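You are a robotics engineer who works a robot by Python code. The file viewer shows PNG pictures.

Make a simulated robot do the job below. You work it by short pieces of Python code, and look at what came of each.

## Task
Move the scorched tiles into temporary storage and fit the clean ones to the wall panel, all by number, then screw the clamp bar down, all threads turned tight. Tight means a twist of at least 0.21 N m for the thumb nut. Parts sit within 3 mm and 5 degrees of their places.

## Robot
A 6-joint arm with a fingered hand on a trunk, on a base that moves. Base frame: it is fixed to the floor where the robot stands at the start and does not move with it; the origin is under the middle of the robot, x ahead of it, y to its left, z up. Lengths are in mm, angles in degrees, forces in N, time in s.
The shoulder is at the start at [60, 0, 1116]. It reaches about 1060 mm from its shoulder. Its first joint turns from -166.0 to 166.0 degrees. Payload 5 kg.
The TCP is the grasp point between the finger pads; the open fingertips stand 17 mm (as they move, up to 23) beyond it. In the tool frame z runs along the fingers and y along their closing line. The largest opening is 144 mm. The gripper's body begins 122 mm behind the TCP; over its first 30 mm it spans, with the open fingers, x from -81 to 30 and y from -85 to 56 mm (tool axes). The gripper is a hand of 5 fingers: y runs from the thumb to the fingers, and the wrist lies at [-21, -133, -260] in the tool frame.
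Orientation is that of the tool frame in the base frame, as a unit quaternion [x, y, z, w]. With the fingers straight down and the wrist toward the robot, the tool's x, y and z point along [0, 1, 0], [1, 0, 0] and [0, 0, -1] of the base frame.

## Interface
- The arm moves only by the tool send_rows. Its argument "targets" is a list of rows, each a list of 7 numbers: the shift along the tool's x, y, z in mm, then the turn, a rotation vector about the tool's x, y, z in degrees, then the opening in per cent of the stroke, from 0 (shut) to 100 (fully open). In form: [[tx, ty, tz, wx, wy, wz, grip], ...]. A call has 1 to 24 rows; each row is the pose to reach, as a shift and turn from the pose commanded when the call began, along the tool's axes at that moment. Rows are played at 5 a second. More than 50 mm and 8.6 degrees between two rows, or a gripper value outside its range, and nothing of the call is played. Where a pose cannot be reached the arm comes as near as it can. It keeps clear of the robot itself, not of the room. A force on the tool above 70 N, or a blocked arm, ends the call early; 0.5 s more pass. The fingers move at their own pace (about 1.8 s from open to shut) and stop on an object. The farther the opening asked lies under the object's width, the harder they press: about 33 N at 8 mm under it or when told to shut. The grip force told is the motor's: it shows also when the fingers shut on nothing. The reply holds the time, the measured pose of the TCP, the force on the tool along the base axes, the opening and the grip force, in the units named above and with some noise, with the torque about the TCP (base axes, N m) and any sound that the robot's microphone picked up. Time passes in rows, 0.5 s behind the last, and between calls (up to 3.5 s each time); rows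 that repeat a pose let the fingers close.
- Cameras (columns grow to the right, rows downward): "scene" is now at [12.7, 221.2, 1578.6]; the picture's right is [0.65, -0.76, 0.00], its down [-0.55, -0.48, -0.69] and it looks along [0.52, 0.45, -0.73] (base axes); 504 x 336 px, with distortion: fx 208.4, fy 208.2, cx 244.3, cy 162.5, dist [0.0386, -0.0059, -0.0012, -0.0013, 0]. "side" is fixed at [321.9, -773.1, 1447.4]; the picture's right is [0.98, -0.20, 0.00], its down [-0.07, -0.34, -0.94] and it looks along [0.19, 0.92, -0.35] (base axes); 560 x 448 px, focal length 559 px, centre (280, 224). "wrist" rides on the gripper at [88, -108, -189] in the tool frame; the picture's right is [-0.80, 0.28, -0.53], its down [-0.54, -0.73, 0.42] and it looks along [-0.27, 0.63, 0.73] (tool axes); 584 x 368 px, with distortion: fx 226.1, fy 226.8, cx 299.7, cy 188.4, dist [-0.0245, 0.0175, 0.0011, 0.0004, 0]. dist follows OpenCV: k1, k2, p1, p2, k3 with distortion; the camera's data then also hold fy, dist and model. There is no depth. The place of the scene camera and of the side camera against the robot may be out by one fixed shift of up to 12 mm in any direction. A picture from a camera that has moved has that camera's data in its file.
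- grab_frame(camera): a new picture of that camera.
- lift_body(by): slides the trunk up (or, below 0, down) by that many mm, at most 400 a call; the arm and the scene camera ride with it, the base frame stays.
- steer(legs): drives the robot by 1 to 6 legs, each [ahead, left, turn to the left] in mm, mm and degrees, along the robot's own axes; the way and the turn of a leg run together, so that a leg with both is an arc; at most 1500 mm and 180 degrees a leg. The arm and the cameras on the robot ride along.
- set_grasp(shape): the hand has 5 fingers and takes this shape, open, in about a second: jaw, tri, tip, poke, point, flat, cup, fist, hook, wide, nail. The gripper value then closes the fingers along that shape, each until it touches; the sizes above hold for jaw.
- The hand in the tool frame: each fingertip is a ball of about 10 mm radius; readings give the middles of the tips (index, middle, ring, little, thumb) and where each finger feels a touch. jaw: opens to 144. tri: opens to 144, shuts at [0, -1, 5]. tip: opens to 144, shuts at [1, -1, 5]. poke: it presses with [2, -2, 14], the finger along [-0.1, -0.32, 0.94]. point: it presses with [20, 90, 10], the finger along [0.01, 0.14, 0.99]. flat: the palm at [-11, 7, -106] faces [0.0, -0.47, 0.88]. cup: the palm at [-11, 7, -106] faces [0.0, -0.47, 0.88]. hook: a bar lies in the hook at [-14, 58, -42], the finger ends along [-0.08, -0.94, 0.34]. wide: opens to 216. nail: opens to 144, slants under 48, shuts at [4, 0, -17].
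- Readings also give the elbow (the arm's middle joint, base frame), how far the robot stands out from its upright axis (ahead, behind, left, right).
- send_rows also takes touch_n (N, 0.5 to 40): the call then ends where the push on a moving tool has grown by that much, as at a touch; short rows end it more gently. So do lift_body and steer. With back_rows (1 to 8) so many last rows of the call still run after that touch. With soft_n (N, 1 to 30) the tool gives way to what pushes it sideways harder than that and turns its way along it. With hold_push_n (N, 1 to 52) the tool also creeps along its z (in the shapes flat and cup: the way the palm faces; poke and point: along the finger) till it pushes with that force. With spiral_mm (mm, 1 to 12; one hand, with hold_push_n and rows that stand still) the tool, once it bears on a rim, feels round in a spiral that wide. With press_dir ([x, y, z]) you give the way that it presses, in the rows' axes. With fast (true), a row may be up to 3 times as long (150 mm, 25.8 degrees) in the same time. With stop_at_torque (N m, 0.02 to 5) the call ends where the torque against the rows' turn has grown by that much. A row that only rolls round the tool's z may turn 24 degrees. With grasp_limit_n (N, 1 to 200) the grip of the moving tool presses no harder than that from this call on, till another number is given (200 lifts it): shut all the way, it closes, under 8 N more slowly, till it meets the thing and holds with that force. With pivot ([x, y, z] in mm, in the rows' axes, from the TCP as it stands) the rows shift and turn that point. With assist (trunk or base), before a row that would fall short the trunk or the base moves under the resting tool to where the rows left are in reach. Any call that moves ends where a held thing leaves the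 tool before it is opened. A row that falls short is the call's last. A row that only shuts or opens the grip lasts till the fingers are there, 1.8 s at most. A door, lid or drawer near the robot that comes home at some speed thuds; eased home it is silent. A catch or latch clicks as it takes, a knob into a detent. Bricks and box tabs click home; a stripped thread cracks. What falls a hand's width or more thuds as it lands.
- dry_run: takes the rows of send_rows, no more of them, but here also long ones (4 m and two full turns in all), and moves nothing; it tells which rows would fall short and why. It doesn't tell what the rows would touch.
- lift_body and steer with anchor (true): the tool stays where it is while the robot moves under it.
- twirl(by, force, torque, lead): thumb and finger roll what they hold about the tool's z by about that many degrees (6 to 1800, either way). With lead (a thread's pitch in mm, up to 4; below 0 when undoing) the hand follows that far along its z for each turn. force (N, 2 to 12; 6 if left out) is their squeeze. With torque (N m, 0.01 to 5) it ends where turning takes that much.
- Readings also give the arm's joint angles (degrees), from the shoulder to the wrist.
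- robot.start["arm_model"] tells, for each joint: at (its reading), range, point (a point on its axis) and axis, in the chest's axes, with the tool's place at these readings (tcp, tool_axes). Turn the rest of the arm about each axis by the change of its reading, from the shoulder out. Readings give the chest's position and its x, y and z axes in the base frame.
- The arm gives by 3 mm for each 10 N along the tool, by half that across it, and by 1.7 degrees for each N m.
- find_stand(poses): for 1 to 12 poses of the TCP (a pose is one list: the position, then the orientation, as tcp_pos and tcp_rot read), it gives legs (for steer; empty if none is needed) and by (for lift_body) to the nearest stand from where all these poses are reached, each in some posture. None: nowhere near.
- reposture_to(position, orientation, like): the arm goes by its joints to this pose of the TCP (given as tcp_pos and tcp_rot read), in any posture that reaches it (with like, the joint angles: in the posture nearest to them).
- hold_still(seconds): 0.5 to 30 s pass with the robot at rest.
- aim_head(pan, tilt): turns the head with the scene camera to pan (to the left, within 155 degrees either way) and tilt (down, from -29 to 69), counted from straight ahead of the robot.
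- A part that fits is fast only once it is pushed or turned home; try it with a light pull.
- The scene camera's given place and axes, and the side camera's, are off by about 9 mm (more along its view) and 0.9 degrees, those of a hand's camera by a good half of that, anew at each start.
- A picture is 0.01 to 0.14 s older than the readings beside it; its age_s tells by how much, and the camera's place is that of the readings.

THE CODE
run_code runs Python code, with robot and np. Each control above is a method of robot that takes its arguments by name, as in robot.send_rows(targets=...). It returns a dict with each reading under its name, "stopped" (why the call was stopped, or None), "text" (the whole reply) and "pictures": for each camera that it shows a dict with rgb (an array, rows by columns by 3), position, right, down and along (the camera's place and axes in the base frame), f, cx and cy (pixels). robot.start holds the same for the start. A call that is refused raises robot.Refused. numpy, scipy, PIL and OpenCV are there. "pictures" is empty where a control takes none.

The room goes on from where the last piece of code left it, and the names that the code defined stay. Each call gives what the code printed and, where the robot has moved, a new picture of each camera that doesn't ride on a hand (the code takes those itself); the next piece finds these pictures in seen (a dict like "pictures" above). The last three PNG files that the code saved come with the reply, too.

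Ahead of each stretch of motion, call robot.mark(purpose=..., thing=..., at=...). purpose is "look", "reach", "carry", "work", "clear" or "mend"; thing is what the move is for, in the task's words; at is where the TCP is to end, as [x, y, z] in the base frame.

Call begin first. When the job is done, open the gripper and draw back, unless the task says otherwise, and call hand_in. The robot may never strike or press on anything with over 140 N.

Request:
begin()

```text
The code runs in /workdir/runs/start0.
clock: 0.0
tcp_pos: [91.3, 417.8, 1177.3]
tcp_rot: [0.707, 0.707, 0.0, 0.0]
contact_force: [-0.2, -0.4, 0.0]
torque: [-0.02, -0.02, 0.03]
grip_width: 143.6
grip_force: 0.1
shape: jaw
fingertips: [[9.1, 81.3, 5.0], [-16.4, 82.5, 6.2], [-38.8, 82.7, -0.7], [-61.2, 80.3, -26.1], [0.0, -82.8, 3.2]]
joint angles: [-104.4, -6.8, 0.0, 106.9, -71.1, 110.0, 72.0]
elbow: [59.4, -3.3, 1471.7]
trunk travel left (down, up): [-525.0, 65.0]
robot x, y, heading: [3.3, 3.4, 0.1]
stands out: [319.0, 319.0, 523.0, 319.0]
chest position: [-1.0, 1.6, 1116.1]
chest axes: [[1.0, 0.0, 0.0005], [0.0, 1.0, -0.0013], [-0.0005, 0.0013, 1.0]]
head pan, tilt: [40.8, 46.6]
at 0 s; pictures: scene, side
```

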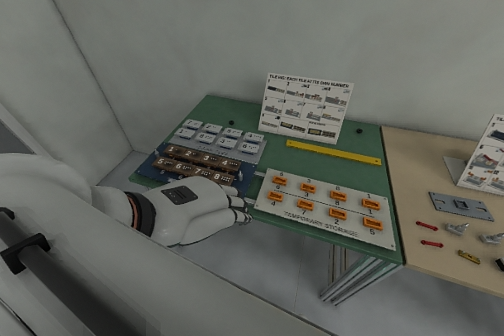

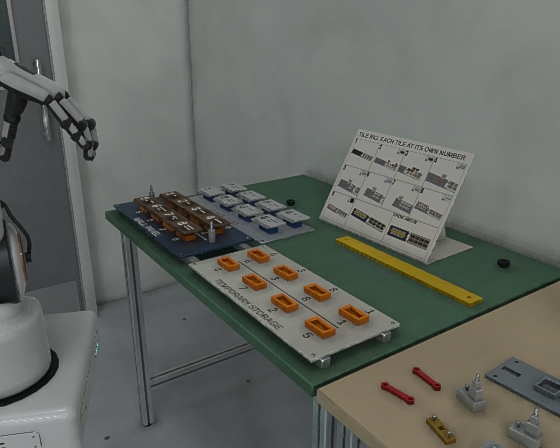

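```python
import numpy as np, cv2
from PIL import Image
st=robot.start
print({k:v for k,v in st.items() if k not in('pictures',)})
for c,p in st['pictures'].items():
    print(c,{k:v for k,v in p.items() if k!='rgb'})
def sv(name,rgb,box=None,s=3):
    im=Image.fromarray(np.asarray(rgb).astype(np.uint8))
    if box: im=im.crop(box)
    im=im.resize((int(im.width*s),int(im.height*s)),Image.LANCZOS)
    im.save(name)
sv('a.png',st['pictures']['scene']['rgb'],(120,60,420,270),4)
sv('b.png',st['pictures']['side']['rgb'],(90,110,500,390),3)
w=robot.grab_frame(camera='wrist')
print(w.keys())
print({k:v for k,v in w['pictures']['wrist'].items() if k!='rgb'})
sv('c.png',w['pictures']['wrist']['rgb'],None,2)
```

```text
{'stopped': None, 'text': 'clock: 0.0\ntcp_pos: [91.3, 417.8, 1177.3]\ntcp_rot: [0.707, 0.707, 0.0, 0.0]\ncontact_force: [-0.2, -0.4, 0.0]\ntorque: [-0.02, -0.02, 0.03]\ngrip_width: 143.6\ngrip_force: 0.1\nshape: jaw\nfingertips: [[9.1, 81.3, 5.0], [-16.4, 82.5, 6.2], [-38.8, 82.7, -0.7], [-61.2, 80.3, -26.1], [0.0, -82.8, 3.2]]\njoint angles: [-104.4, -6.8, 0.0, 106.9, -71.1, 110.0, 72.0]\nelbow: [59.4, -3.3, 1471.7]\ntrunk travel left (down, up): [-525.0, 65.0]\nrobot x, y, heading: [3.3, 3.4, 0.1]\nstands out: [319.0, 319.0, 523.0, 319.0]\nchest position: [-1.0, 1.6, 1116.1]\nchest axes: [[1.0, 0.0, 0.0005], [0.0, 1.0, -0.0013], [-0.0005, 0.0013, 1.0]]\nhead pan, tilt: [40.8, 46.6]', 'clock': 0.0, 'tcp_pos': [91.3, 417.8, 1177.3], 'tcp_rot': [0.707, 0.707, 0.0, 0.0], 'contact_force': [-0.2, -0.4, 0.0], 'torque': [-0.02, -0.02, 0.03], 'grip_width': 143.6, 'grip_force': 0.1, 'shape': 'jaw', 'fingertips': [[9.1, 81.3, 5.0], [-16.4, 82.5, 6.2], [-38.8, 82.7, -0.7], [-61.2, 80.3, -26.1], [0.0, -82.8, 3.2]], 'joint angles': [-104.4, -6.8, 0.0, 106.9, -71.1, 110.0, 72.0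], 'elbow': [59.4, -3.3, 1471.7], 'trunk travel left (down, up)': [-525.0, 65.0], 'robot x, y, heading': [3.3, 3.4, 0.1], 'stands out': [319.0, 319.0, 523.0, 319.0], 'chest position': [-1.0, 1.6, 1116.1], 'chest axes': [[1.0, 0.0, 0.0005], [0.0, 1.0, -0.0013], [-0.0005, 0.0013, 1.0]], 'head pan, tilt': [40.8, 46.6], 'arm_model': {'at': [-104.4, -6.81, 0.0, 106.95, -71.13, 109.99, 72.05], 'range': [[-164.0, 164.0], [-84.0, 118.0], [0.0, 0.0], [2.0, 147.0], [-164.0, 164.0], [-164.0, 164.0], [-172.0, 172.0]], 'point': [[60.5, -1.3, -171.4], [60.5, -1.5, 0.2], [63.7, -13.8, 105.6], [61.5, -4.9, 356.1], [27.6, 126.9, 371.7], [-40.7, 392.9, 323.0], [1.4, 393.0, 267.0]], 'axis': [[-0.0005, 0.0013, -1.0], [-0.9686, -0.2487, 0.0001], [0.0, 0.0, 0.0], [-0.9686, -0.2487, 0.0001], [-0.2449, 0.9537, -0.1746], [-0.3582, 0.2688, -0.8941], [0.6005, 0.0013, -0.7996]], 'slides': [False, False, False, False, False, False, False], 'tcp': [92.2, 414.7, 62.6], 'tool_axes': [[0.0004, 1.0, 0.002], [1.0, -0.0004, -0.0016], [-0.0016, 0.002, -1.0]]}}
scene {'position': array([  12.7,  221.2, 1578.6]), 'right': array([ 0.6528, -0.7576,  0.0013]), 'down': array([-0.5505, -0.4755, -0.6862]), 'along': array([ 0.5204,  0.4472, -0.7274]), 'f': 208.4, 'cx': 244.3, 'cy': 162.5, 'fy': 208.2, 'dist': array([ 0.0386, -0.0059, -0.0012, -0.0013,  0.    ]), 'model': 'radial', 'age_s': 0.032}
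wrist {'position': array([ -16.7,  504.5, 1366.4]), 'right': array([ 0.2824, -0.796 ,  0.5354]), 'down': array([-0.7268, -0.5418, -0.4221]), 'along': array([ 0.6261, -0.27  , -0.7315]), 'f': 226.1, 'cx': 299.7, 'cy': 188.4, 'fy': 226.8, 'dist': array([-0.0245,  0.0175,  0.0011,  0.0004,  0.    ]), 'model': 'radial', 'age_s': 0.025}
side {'position': array([ 321.9, -773.1, 1447.4]), 'right': array([ 0.9797, -0.2004,  0.    ]), 'down': array([-0.0694, -0.3394, -0.9381]), 'along': array([ 0.188 ,  0.9191, -0.3464]), 'f': 559.3, 'cx': 280.0, 'cy': 224.0, 'age_s': 0.04}
dict_keys(['stopped', 'text', 'taken', 'pictures'])
{'position': array([ -16.7,  504.5, 1366.4]), 'right': array([ 0.2824, -0.796 ,  0.5354]), 'down': array([-0.7268, -0.5418, -0.4221]), 'along': array([ 0.6261, -0.27  , -0.7315]), 'f': 226.1, 'cx': 299.7, 'cy': 188.4, 'fy': 226.8, 'dist': array([-0.0245,  0.0175,  0.0011,  0.0004,  0.    ]), 'model': 'radial', 'age_s': 0.025}
at 0 s; pictures: a.png, b.png, c.png
```

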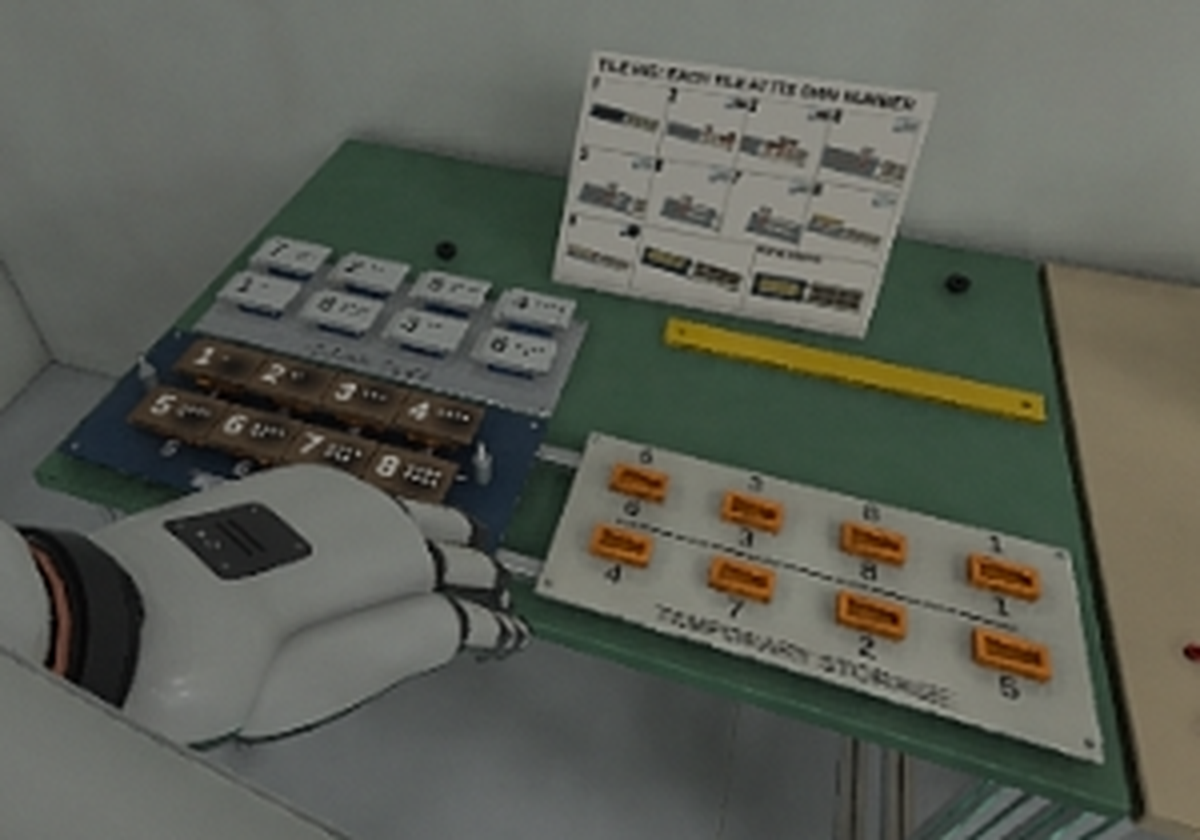

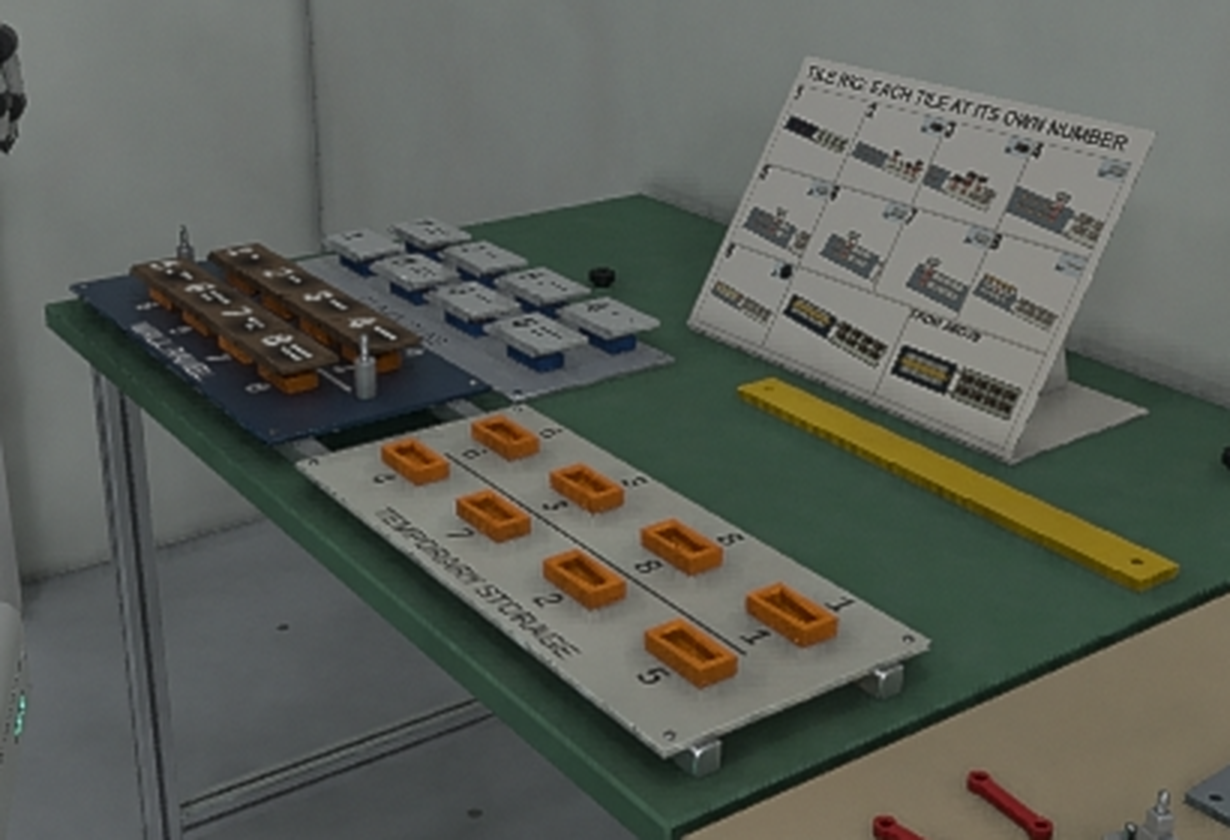

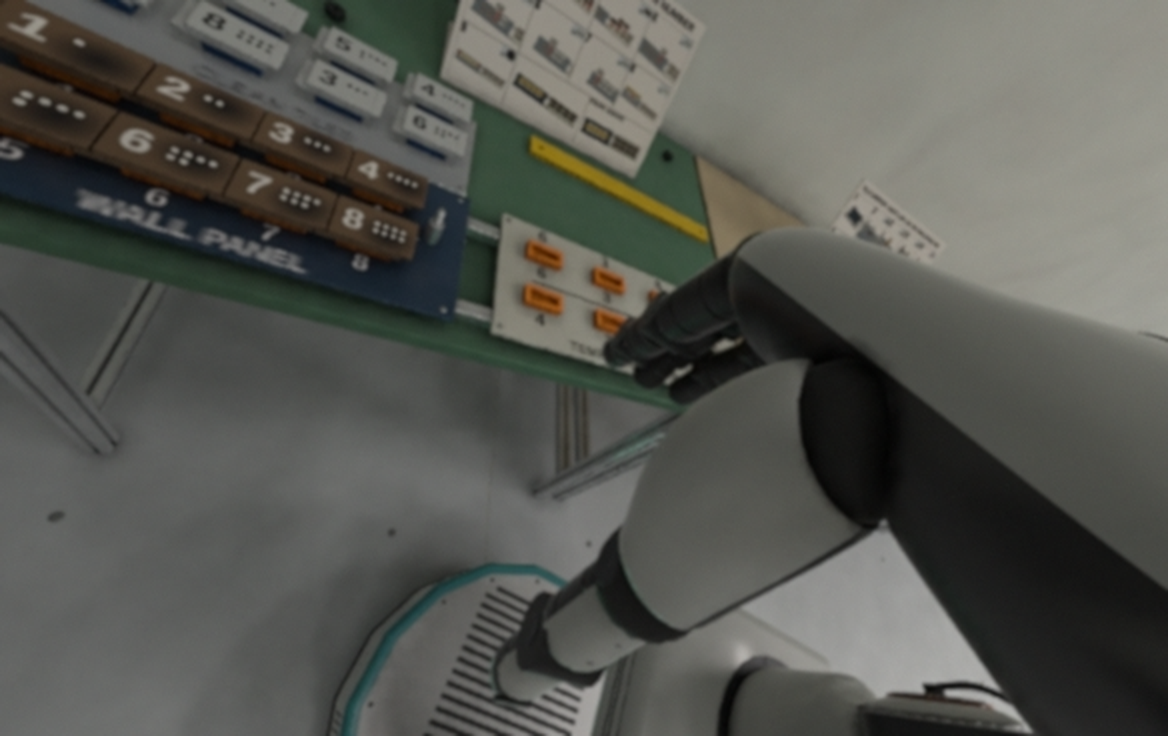

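```python
def grab(cam,n=6):
    ps=[robot.grab_frame(camera=cam)['pictures'][cam] for _ in range(n)]
    p=dict(ps[-1]); p['rgb']=np.mean([q['rgb'].astype(float) for q in ps],0)
    return p
S0=grab('scene',8); D0=grab('side',8); W0=grab('wrist',8)
def sv(name,rgb,box=None,s=3,gain=1.0):
    im=Image.fromarray(np.clip(np.asarray(rgb)*gain,0,255).astype(np.uint8))
    if box: im=im.crop(box)
    im=im.resize((int(im.width*s),int(im.height*s)),Image.BICUBIC)
    im.save(name)
sv('a.png',D0['rgb'],(315,120,485,270),7,1.4)
sv('b.png',D0['rgb'],(105,170,325,270),6,1.5)
sv('c.png',S0['rgb'],(250,65,365,155),10,1.5)
```

```text
at 0 s; pictures: a.png, b.png, c.png
```

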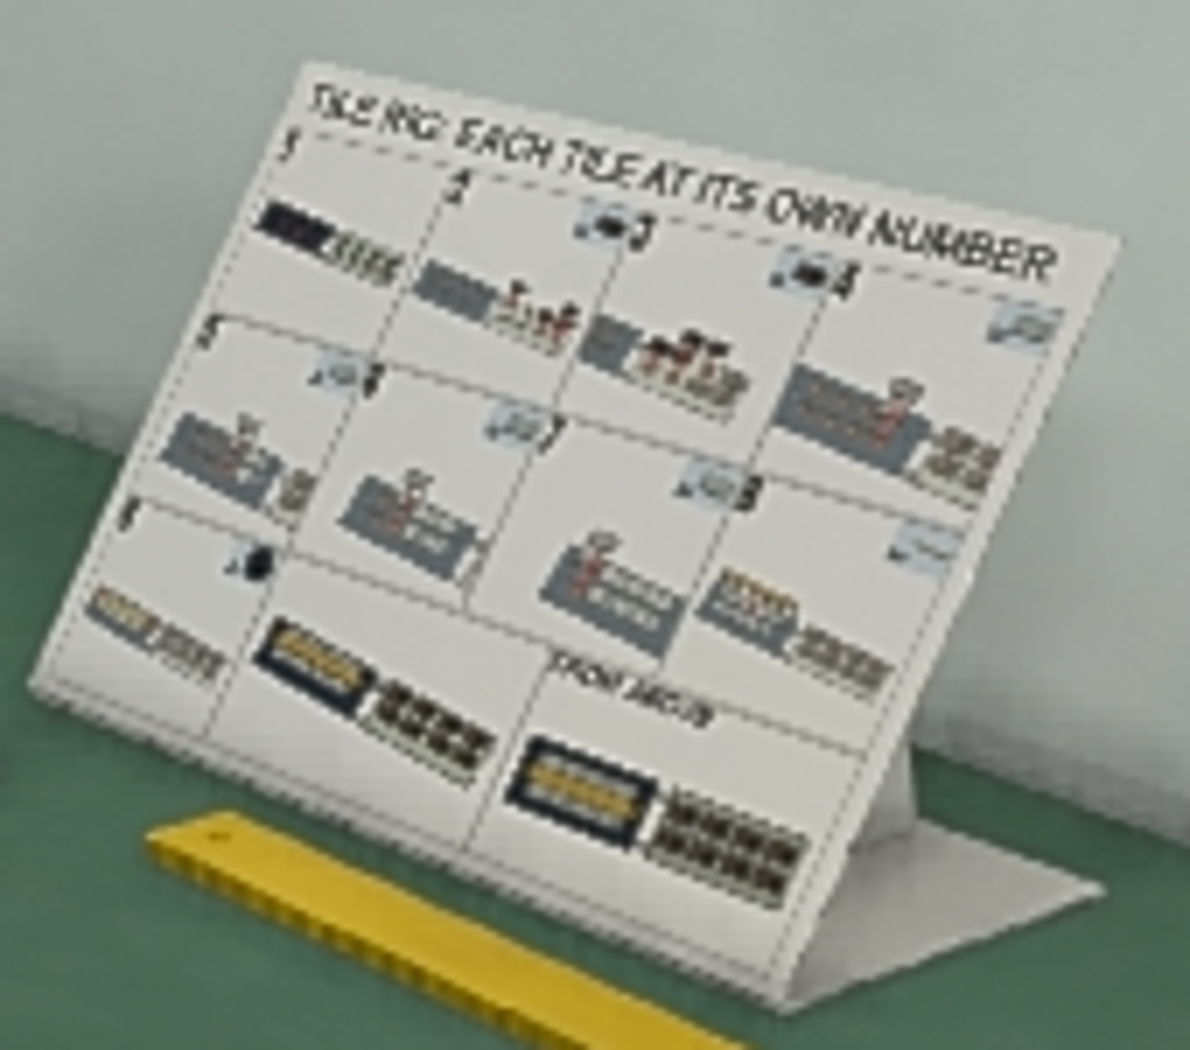

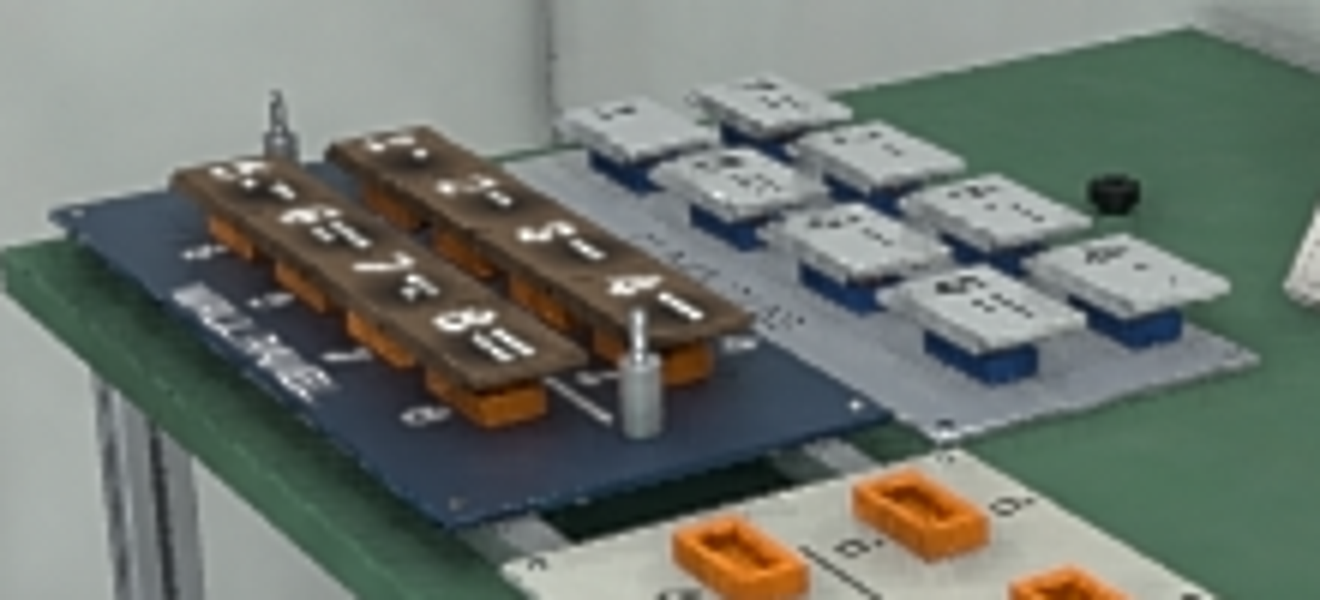

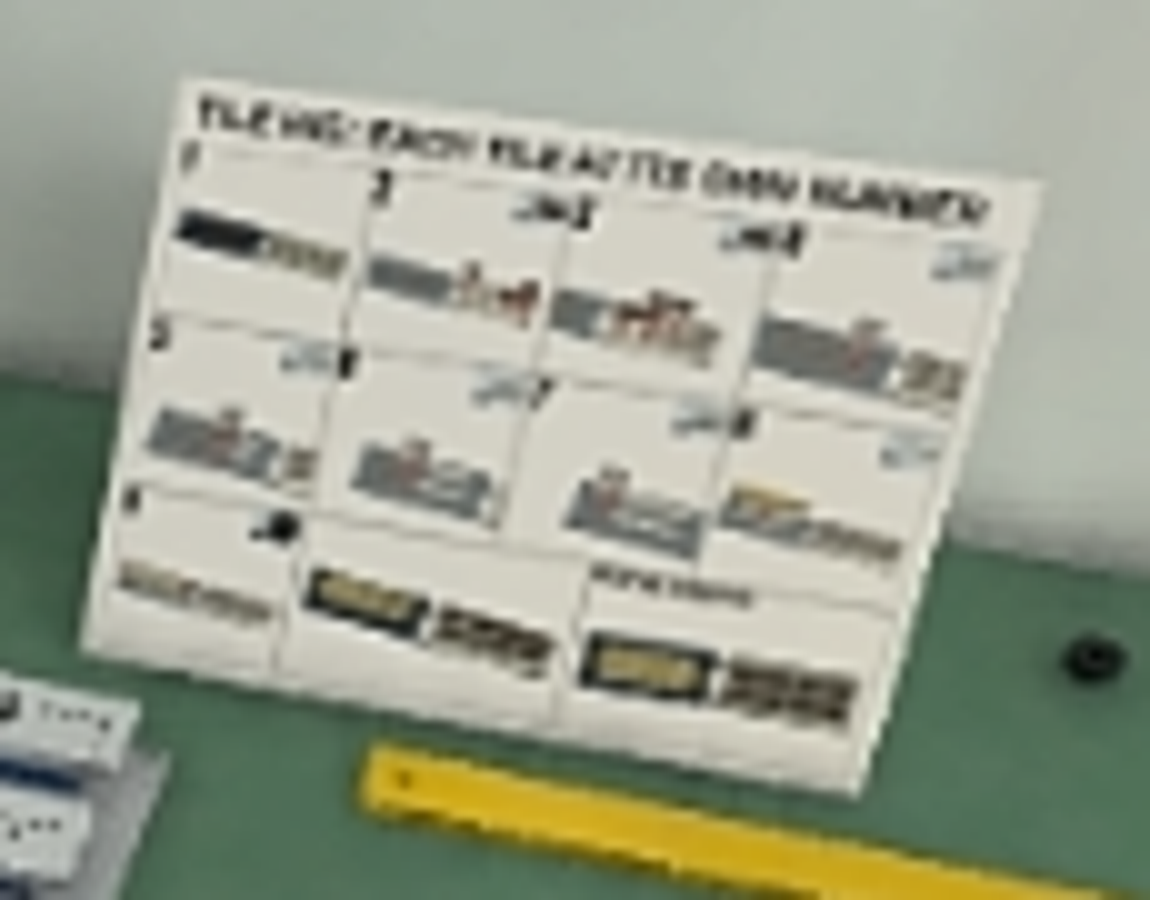

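```python
from scipy.spatial.transform import Rotation as Rot
from PIL import ImageDraw
def camK(p):
    K=np.array([[p['f'],0,p['cx']],[0,p.get('fy',p['f']),p['cy']],[0,0,1.]])
    d=np.array(p.get('dist',np.zeros(5)),float)
    R=np.array([p['right'],p['down'],p['along']],float)
    U,_,Vt=np.linalg.svd(R); R=U@Vt
    return K,d,R,np.array(p['position'],float)
def proj(p,X):
    K,d,R,c=camK(p); X=np.atleast_2d(np.array(X,float))
    Y=(X-c)@R.T
    x=Y[:,0]/Y[:,2]; y=Y[:,1]/Y[:,2]; r2=x*x+y*y
    k=1+d[0]*r2+d[1]*r2**2+d[4]*r2**3
    xd=x*k+2*d[2]*x*y+d[3]*(r2+2*x*x); yd=y*k+d[2]*(r2+2*y*y)+2*d[3]*x*y
    return np.stack([K[0,0]*xd+K[0,2],K[1,1]*yd+K[1,2]],1)
def ray(p,uv):
    K,d,R,c=camK(p)
    n=cv2.undistortPoints(np.array(uv,float).reshape(-1,1,2),K,d).reshape(-1,2)
    v=np.c_[n,np.ones(len(n))]@R
    return c,v/np.linalg.norm(v,axis=1,keepdims=True)
def onz(p,uv,z):
    c,v=ray(p,uv); t=(z-c[2])/v[:,2]; return c+v*t[:,None]
def tri(obs):
    A=np.zeros((3,3)); b=np.zeros(3); L=[]
    for p,uv in obs:
        c,v=ray(p,[uv]); v=v[0]; M=np.eye(3)-np.outer(v,v); A+=M; b+=M@c; L.append((M,c))
    X=np.linalg.solve(A,b)
    return X,[float(np.linalg.norm(M@(X-c))) for M,c in L]
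def svg(name,p,box,s,gain=1.4,step=10,pts=None):
    rgb=p['rgb'] if isinstance(p,dict) else p
    im=Image.fromarray(np.clip(np.asarray(rgb)*gain,0,255).astype(np.uint8)).crop(box)
    im=im.resize((im.width*s,im.height*s),Image.BICUBIC); d=ImageDraw.Draw(im)
    if step:
      for u in range((box[0]//step+1)*step,box[2],step):
        x=(u-box[0]+.5)*s; d.line([(x,0),(x,8)],fill=(255,0,0)); d.text((x+2,8),str(u),fill=(255,0,0))
      for v in range((box[1]//step+1)*step,box[3],step):
        y=(v-box[1]+.5)*s; d.line([(0,y),(8,y)],fill=(255,0,0)); d.text((10,y-4),str(v),fill=(255,0,0))
    if pts is not None:
        for u,v in pts:
            x=(u-box[0]+.5)*s; y=(v-box[1]+.5)*s
            d.line([(x-4,y),(x+4,y)],fill=(255,0,255)); d.line([(x,y-4),(x,y+4)],fill=(255,0,255))
    im.save(name)
svg('a.png',S0,(245,160,405,260),8)
svg('b.png',D0,(180,235,410,385),6)
svg('c.png',S0,(125,105,275,205),8,1.7)
```

```text
at 0 s; pictures: a.png, b.png, c.png
```

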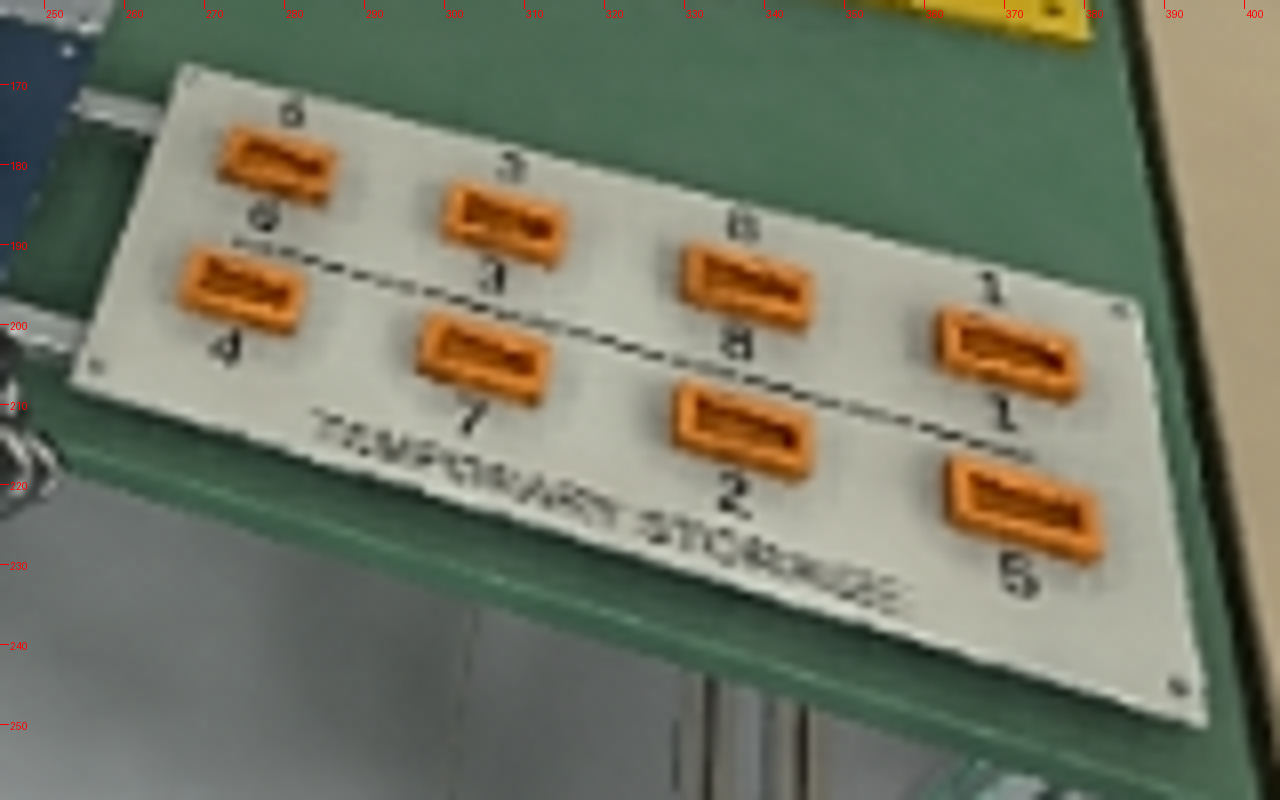

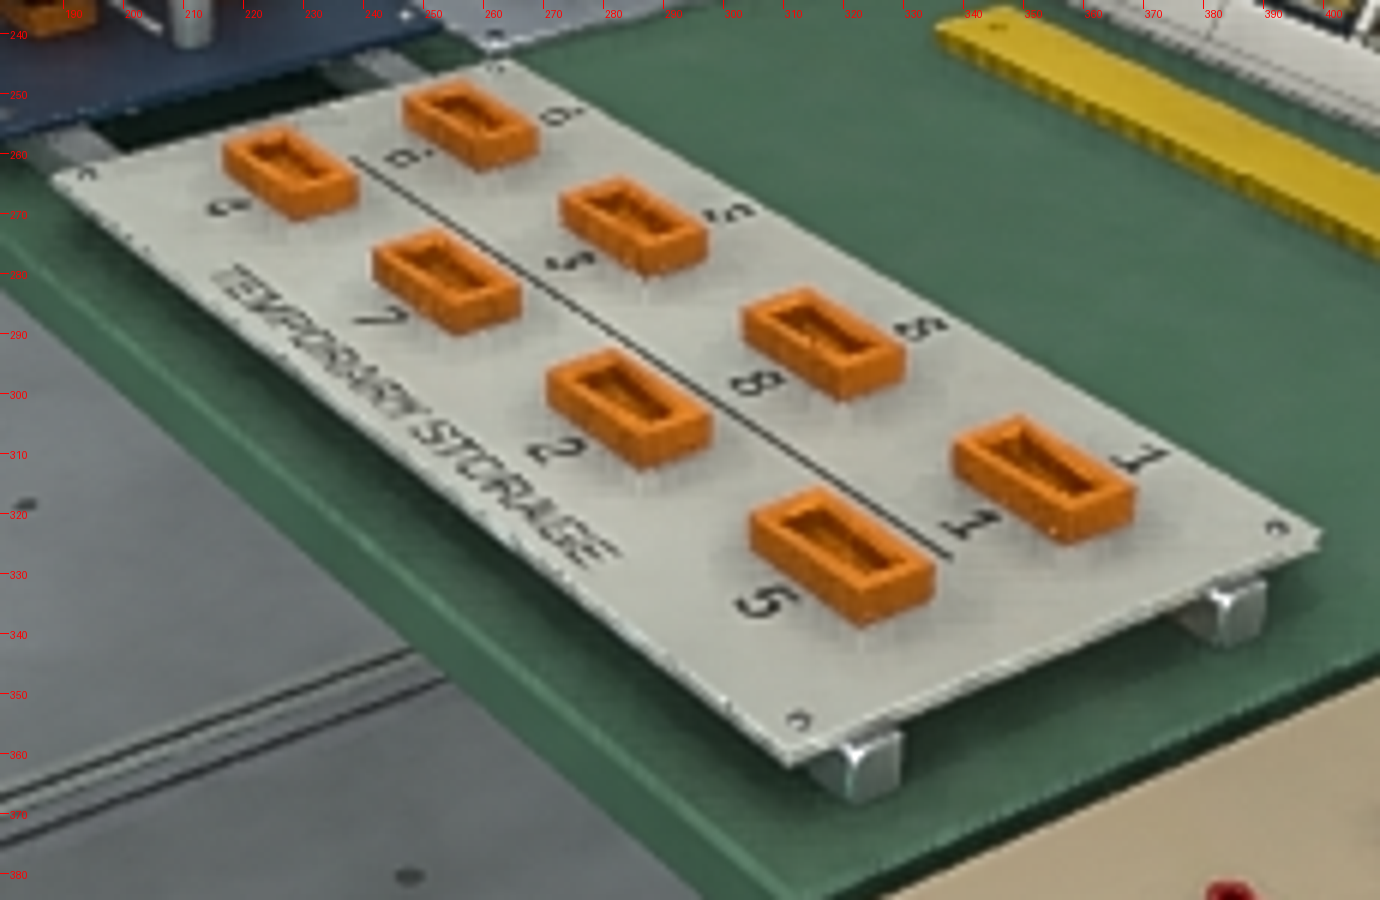

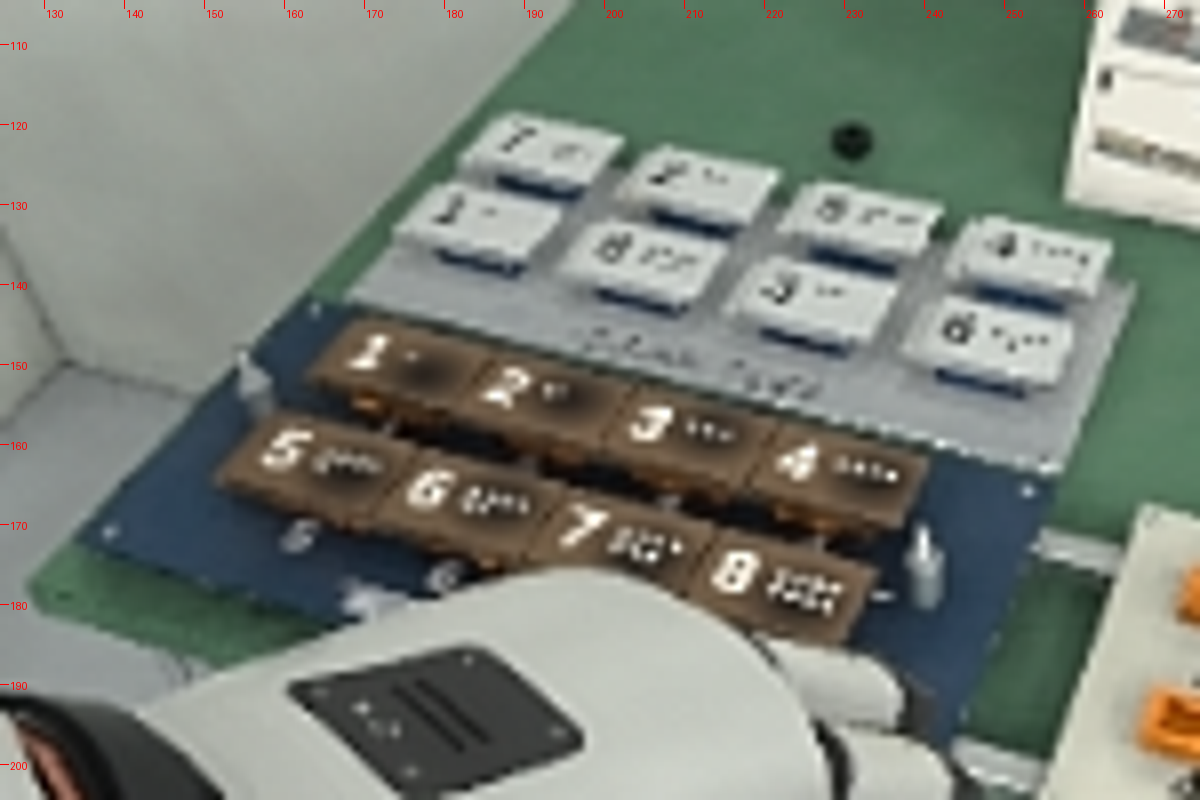

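```python
def px(box,s,x,y): return (box[0]+x/s-.5, box[1]+y/s-.5)
A=lambda x,y:px((245,160),8,x,y); B=lambda x,y:px((180,235),6,x,y); C=lambda x,y:px((125,105),8,x,y); B2=lambda x,y:px((105,170),6,x,y)
F={'st_FL':(A(192,78),B(497,66)),'st_FR':(A(1120,310),B(1277,527)),'st_NR':(A(1178,686),B(798,720)),'st_NL':(A(97,367),B(87,175)),
's6':(A(279,160),B(470,113)),'s3':(A(506,217),B(633,213)),'s8':(A(748,279),B(824,329)),'s1':(A(1008,348),B(1044,464)),
's4':(A(243,284),B(290,160)),'s7':(A(484,353),B(447,269)),'s2':(A(742,423),B(628,394)),'s5':(A(1024,502),B(842,541)),
'p_FR':(C(1027,490),B2(854,405)),'p_NL':(C(111,532),B2(75,213)),'postR':(C(923,528),B2(638,310)),'postL':(C(243,355),B2(277,92)),
'nutL':(C(852,140),B2(1113,190)),'barR':(A(1052,8),px((90,110),3,1137,561)),'barL':(px((250,65),10,403,777),B(996,27)),
'nutR':(px((250,65),10,1093,657),(503,262)),
't4FR':(C(928,457),B2(752,316)),'t8FR':(C(876,570),B2(586,355)),'t5NL':(C(215,478),B2(170,175)),'t1NL':(C(310,372),B2(326,146)),
'c4FR':(C(1112,240),B2(1229,284)),'c6FR':(C(1075,322),B2(1086,318)),
}
np.set_printoptions(precision=1,suppress=True,linewidth=160)
P={}
for k,(a,b) in F.items():
    X,e=tri([(S0,a),(D0,b)]); P[k]=X; print(k,X,np.round(e,1))
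svg('a.png',W0,(0,0,260,190),5,1.7)
svg('b.png',W0,(220,0,400,200),6,1.7)
```

```text
st_FL [541.4 534.8 897.4] [2.5 2.5]
st_FR [720.4 110.3 892.1] [5.1 5.1]
st_NR [542.7  38.1 890.9] [4.2 4.2]
st_NL [364.1 460.9 896.3] [1.2 1.2]
s6 [517.6 462.9 907.6] [2.8 2.8]
s3 [562.4 357.1 906.9] [3.2 3.2]
s8 [608.  251.2 905.2] [4.1 4.1]
s1 [652.6 144.5 903.7] [5.3 5.3]
s4 [441.5 432.6 907.6] [2. 2.]
s7 [486.  326.2 905.7] [3.2 3.2]
s2 [531.2 220.6 904.2] [3.6 3.6]
s5 [576.3 113.1 903. ] [4.5 4.5]
p_FR [511.1 598.4 899. ] [1.9 1.9]
p_NL [160.5 939.4 904.7] [3.8 3.8]
postR [417.5 591.3 953.2] [1.8 1.8]
postL [263.9 944.5 960.3] [0.6 0.6]
nutL [696.5 905.7 888.6] [2.8 2.8]
barR [931.9 200.4 877.5] [6.8 6.8]
barL [775.1 569.8 881.3] [4.1 4.1]
nutR [1103.8  343.7  880.2] [6.9 6.9]
t4FR [471.5 636.2 930.6] [1.6 1.6]
t8FR [395.4 604.1 929.9] [1.3 1.3]
t5NL [210.6 904.9 932.1] [2.3 2.3]
t1NL [288.4 933.6 934.3] [2.7 2.7]
c4FR [704.6 686.9 910.7] [2.5 2.5]
c6FR [628.6 657.2 909.9] [2.3 2.3]
at 0 s; pictures: a.png, b.png
```

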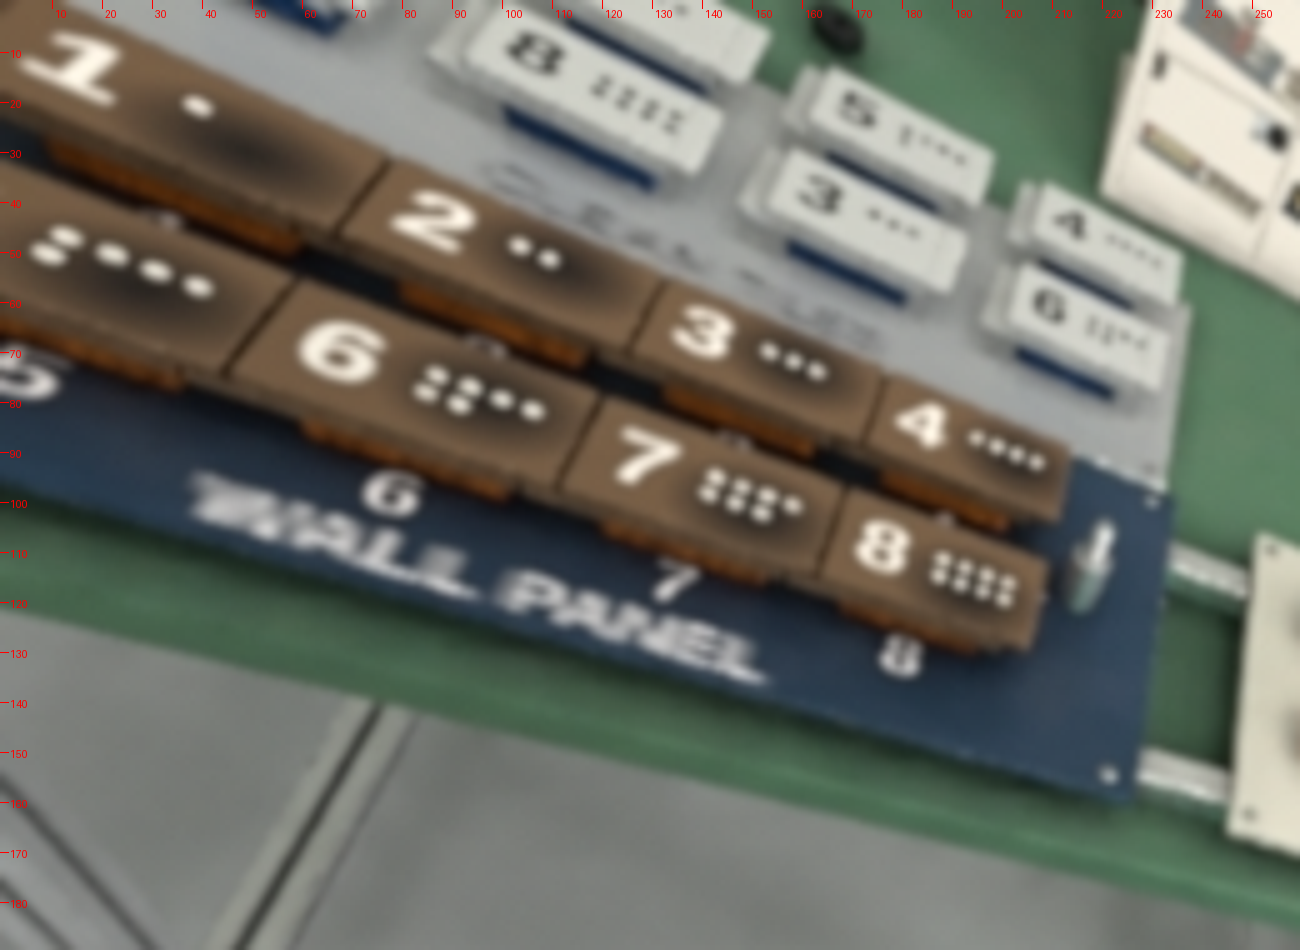

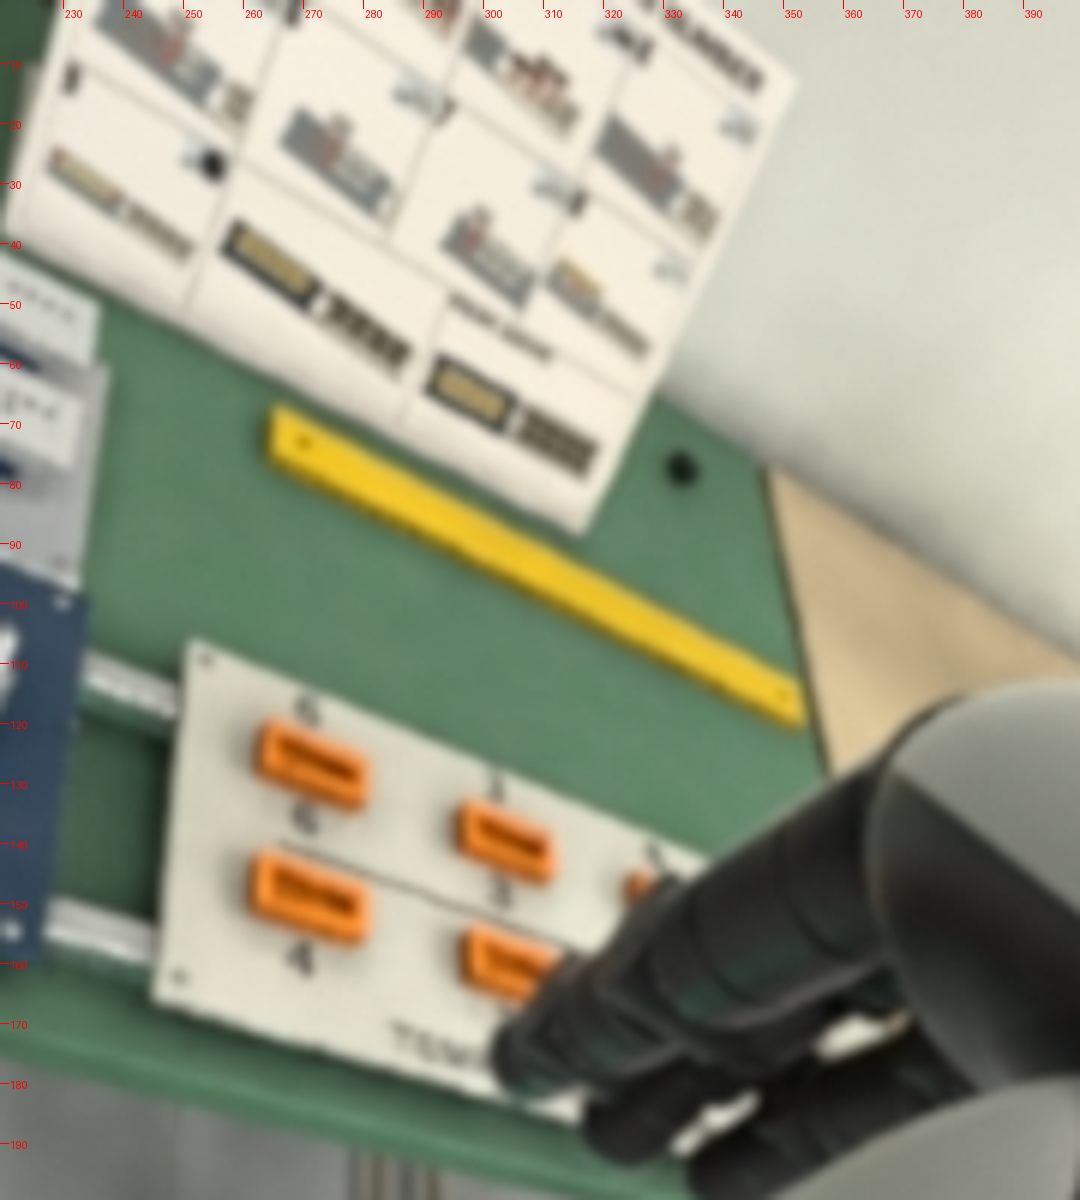

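```python
th=np.radians(22.8); ef=np.array([np.cos(th),np.sin(th),0]); er=np.array([np.sin(th),-np.cos(th),0]); ez=np.array([0,0,1.])
def T(X): X=np.array(X,float); return np.stack([X@er,X@ef,X@ez],-1)
def Wd(r,f,z): return r*er+f*ef+z*ez
for k,X in P.items(): print(k,T(X))
# rectified views
def rect(p,z,r0,r1,f0,f1,s=2.0,gain=1.5):
    rr,ff=np.meshgrid(np.arange(r0,r1,1/s),np.arange(f1,f0,-1/s))
    X=rr[...,None]*er+ff[...,None]*ef+z*ez
    uv=proj(p,X.reshape(-1,3)).reshape(rr.shape+(2,)).astype(np.float32)
    im=cv2.remap(np.asarray(p['rgb'],np.float32),uv[...,0],uv[...,1],cv2.INTER_CUBIC)
    return np.clip(im*gain,0,255).astype(np.uint8)
def svr(name,p,z,r0,r1,f0,f1,s=2.0,gain=1.5,step=20,pts=None):
    im=Image.fromarray(rect(p,z,r0,r1,f0,f1,s,gain)); d=ImageDraw.Draw(im)
    for r in range(int(r0//step+1)*step,int(r1),step):
        x=(r-r0)*s; d.line([(x,0),(x,8)],fill=(255,0,0)); d.text((x+2,8),str(r),fill=(255,0,0))
    for f in range(int(f0//step+1)*step,int(f1),step):
        y=(f1-f)*s; d.line([(0,y),(8,y)],fill=(255,0,0)); d.text((10,y-4),str(f),fill=(255,0,0))
    if pts is not None:
        for r,f in pts:
            x=(r-r0)*s;y=(f1-f)*s
            d.line([(x-5,y),(x+5,y)],fill=(255,0,255)); d.line([(x,y-5),(x,y+5)],fill=(255,0,255))
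    if name: im.save(name)
    return im
svr('a.png',W0,931,-800,-340,500,720,3)
svr('b.png',S0,931,-800,-340,500,720,3)
svr('c.png',S0,880,-900,400,400,1300,1,step=50)
```

```text
st_FL [-283.2  706.3  897.4]
st_FR [177.5 706.8 892.1]
st_NR [175.2 515.1 890.9]
st_NL [-283.8  514.3  896.3]
s6 [-226.2  656.6  907.6]
s3 [-111.3  656.8  906.9]
s8 [  4.  657.9 905.2]
s1 [119.7 657.6 903.7]
s4 [-227.7  574.6  907.6]
s7 [-112.4  574.5  905.7]
s2 [  2.5 575.1 904.2]
s5 [119.  575.1 903. ]
p_FR [-353.6  703.   899. ]
p_NL [-803.8  512.   904.7]
postR [-383.3  614.   953.2]
postL [-768.4  609.3  960.3]
nutL [-565.1  993.1  888.6]
barR [176.4 936.8 877.5]
barL [-224.9  935.4  881.3]
nutR [ 110.9 1150.7  880.2]
t4FR [-403.8  681.2  930.6]
t8FR [-403.7  598.6  929.9]
t5NL [-752.6  544.8  932.1]
t1NL [-748.8  627.7  934.3]
c4FR [-360.2  915.7  910.7]
c6FR [-362.2  834.1  909.9]
at 0 s; pictures: a.png, b.png, c.png
```

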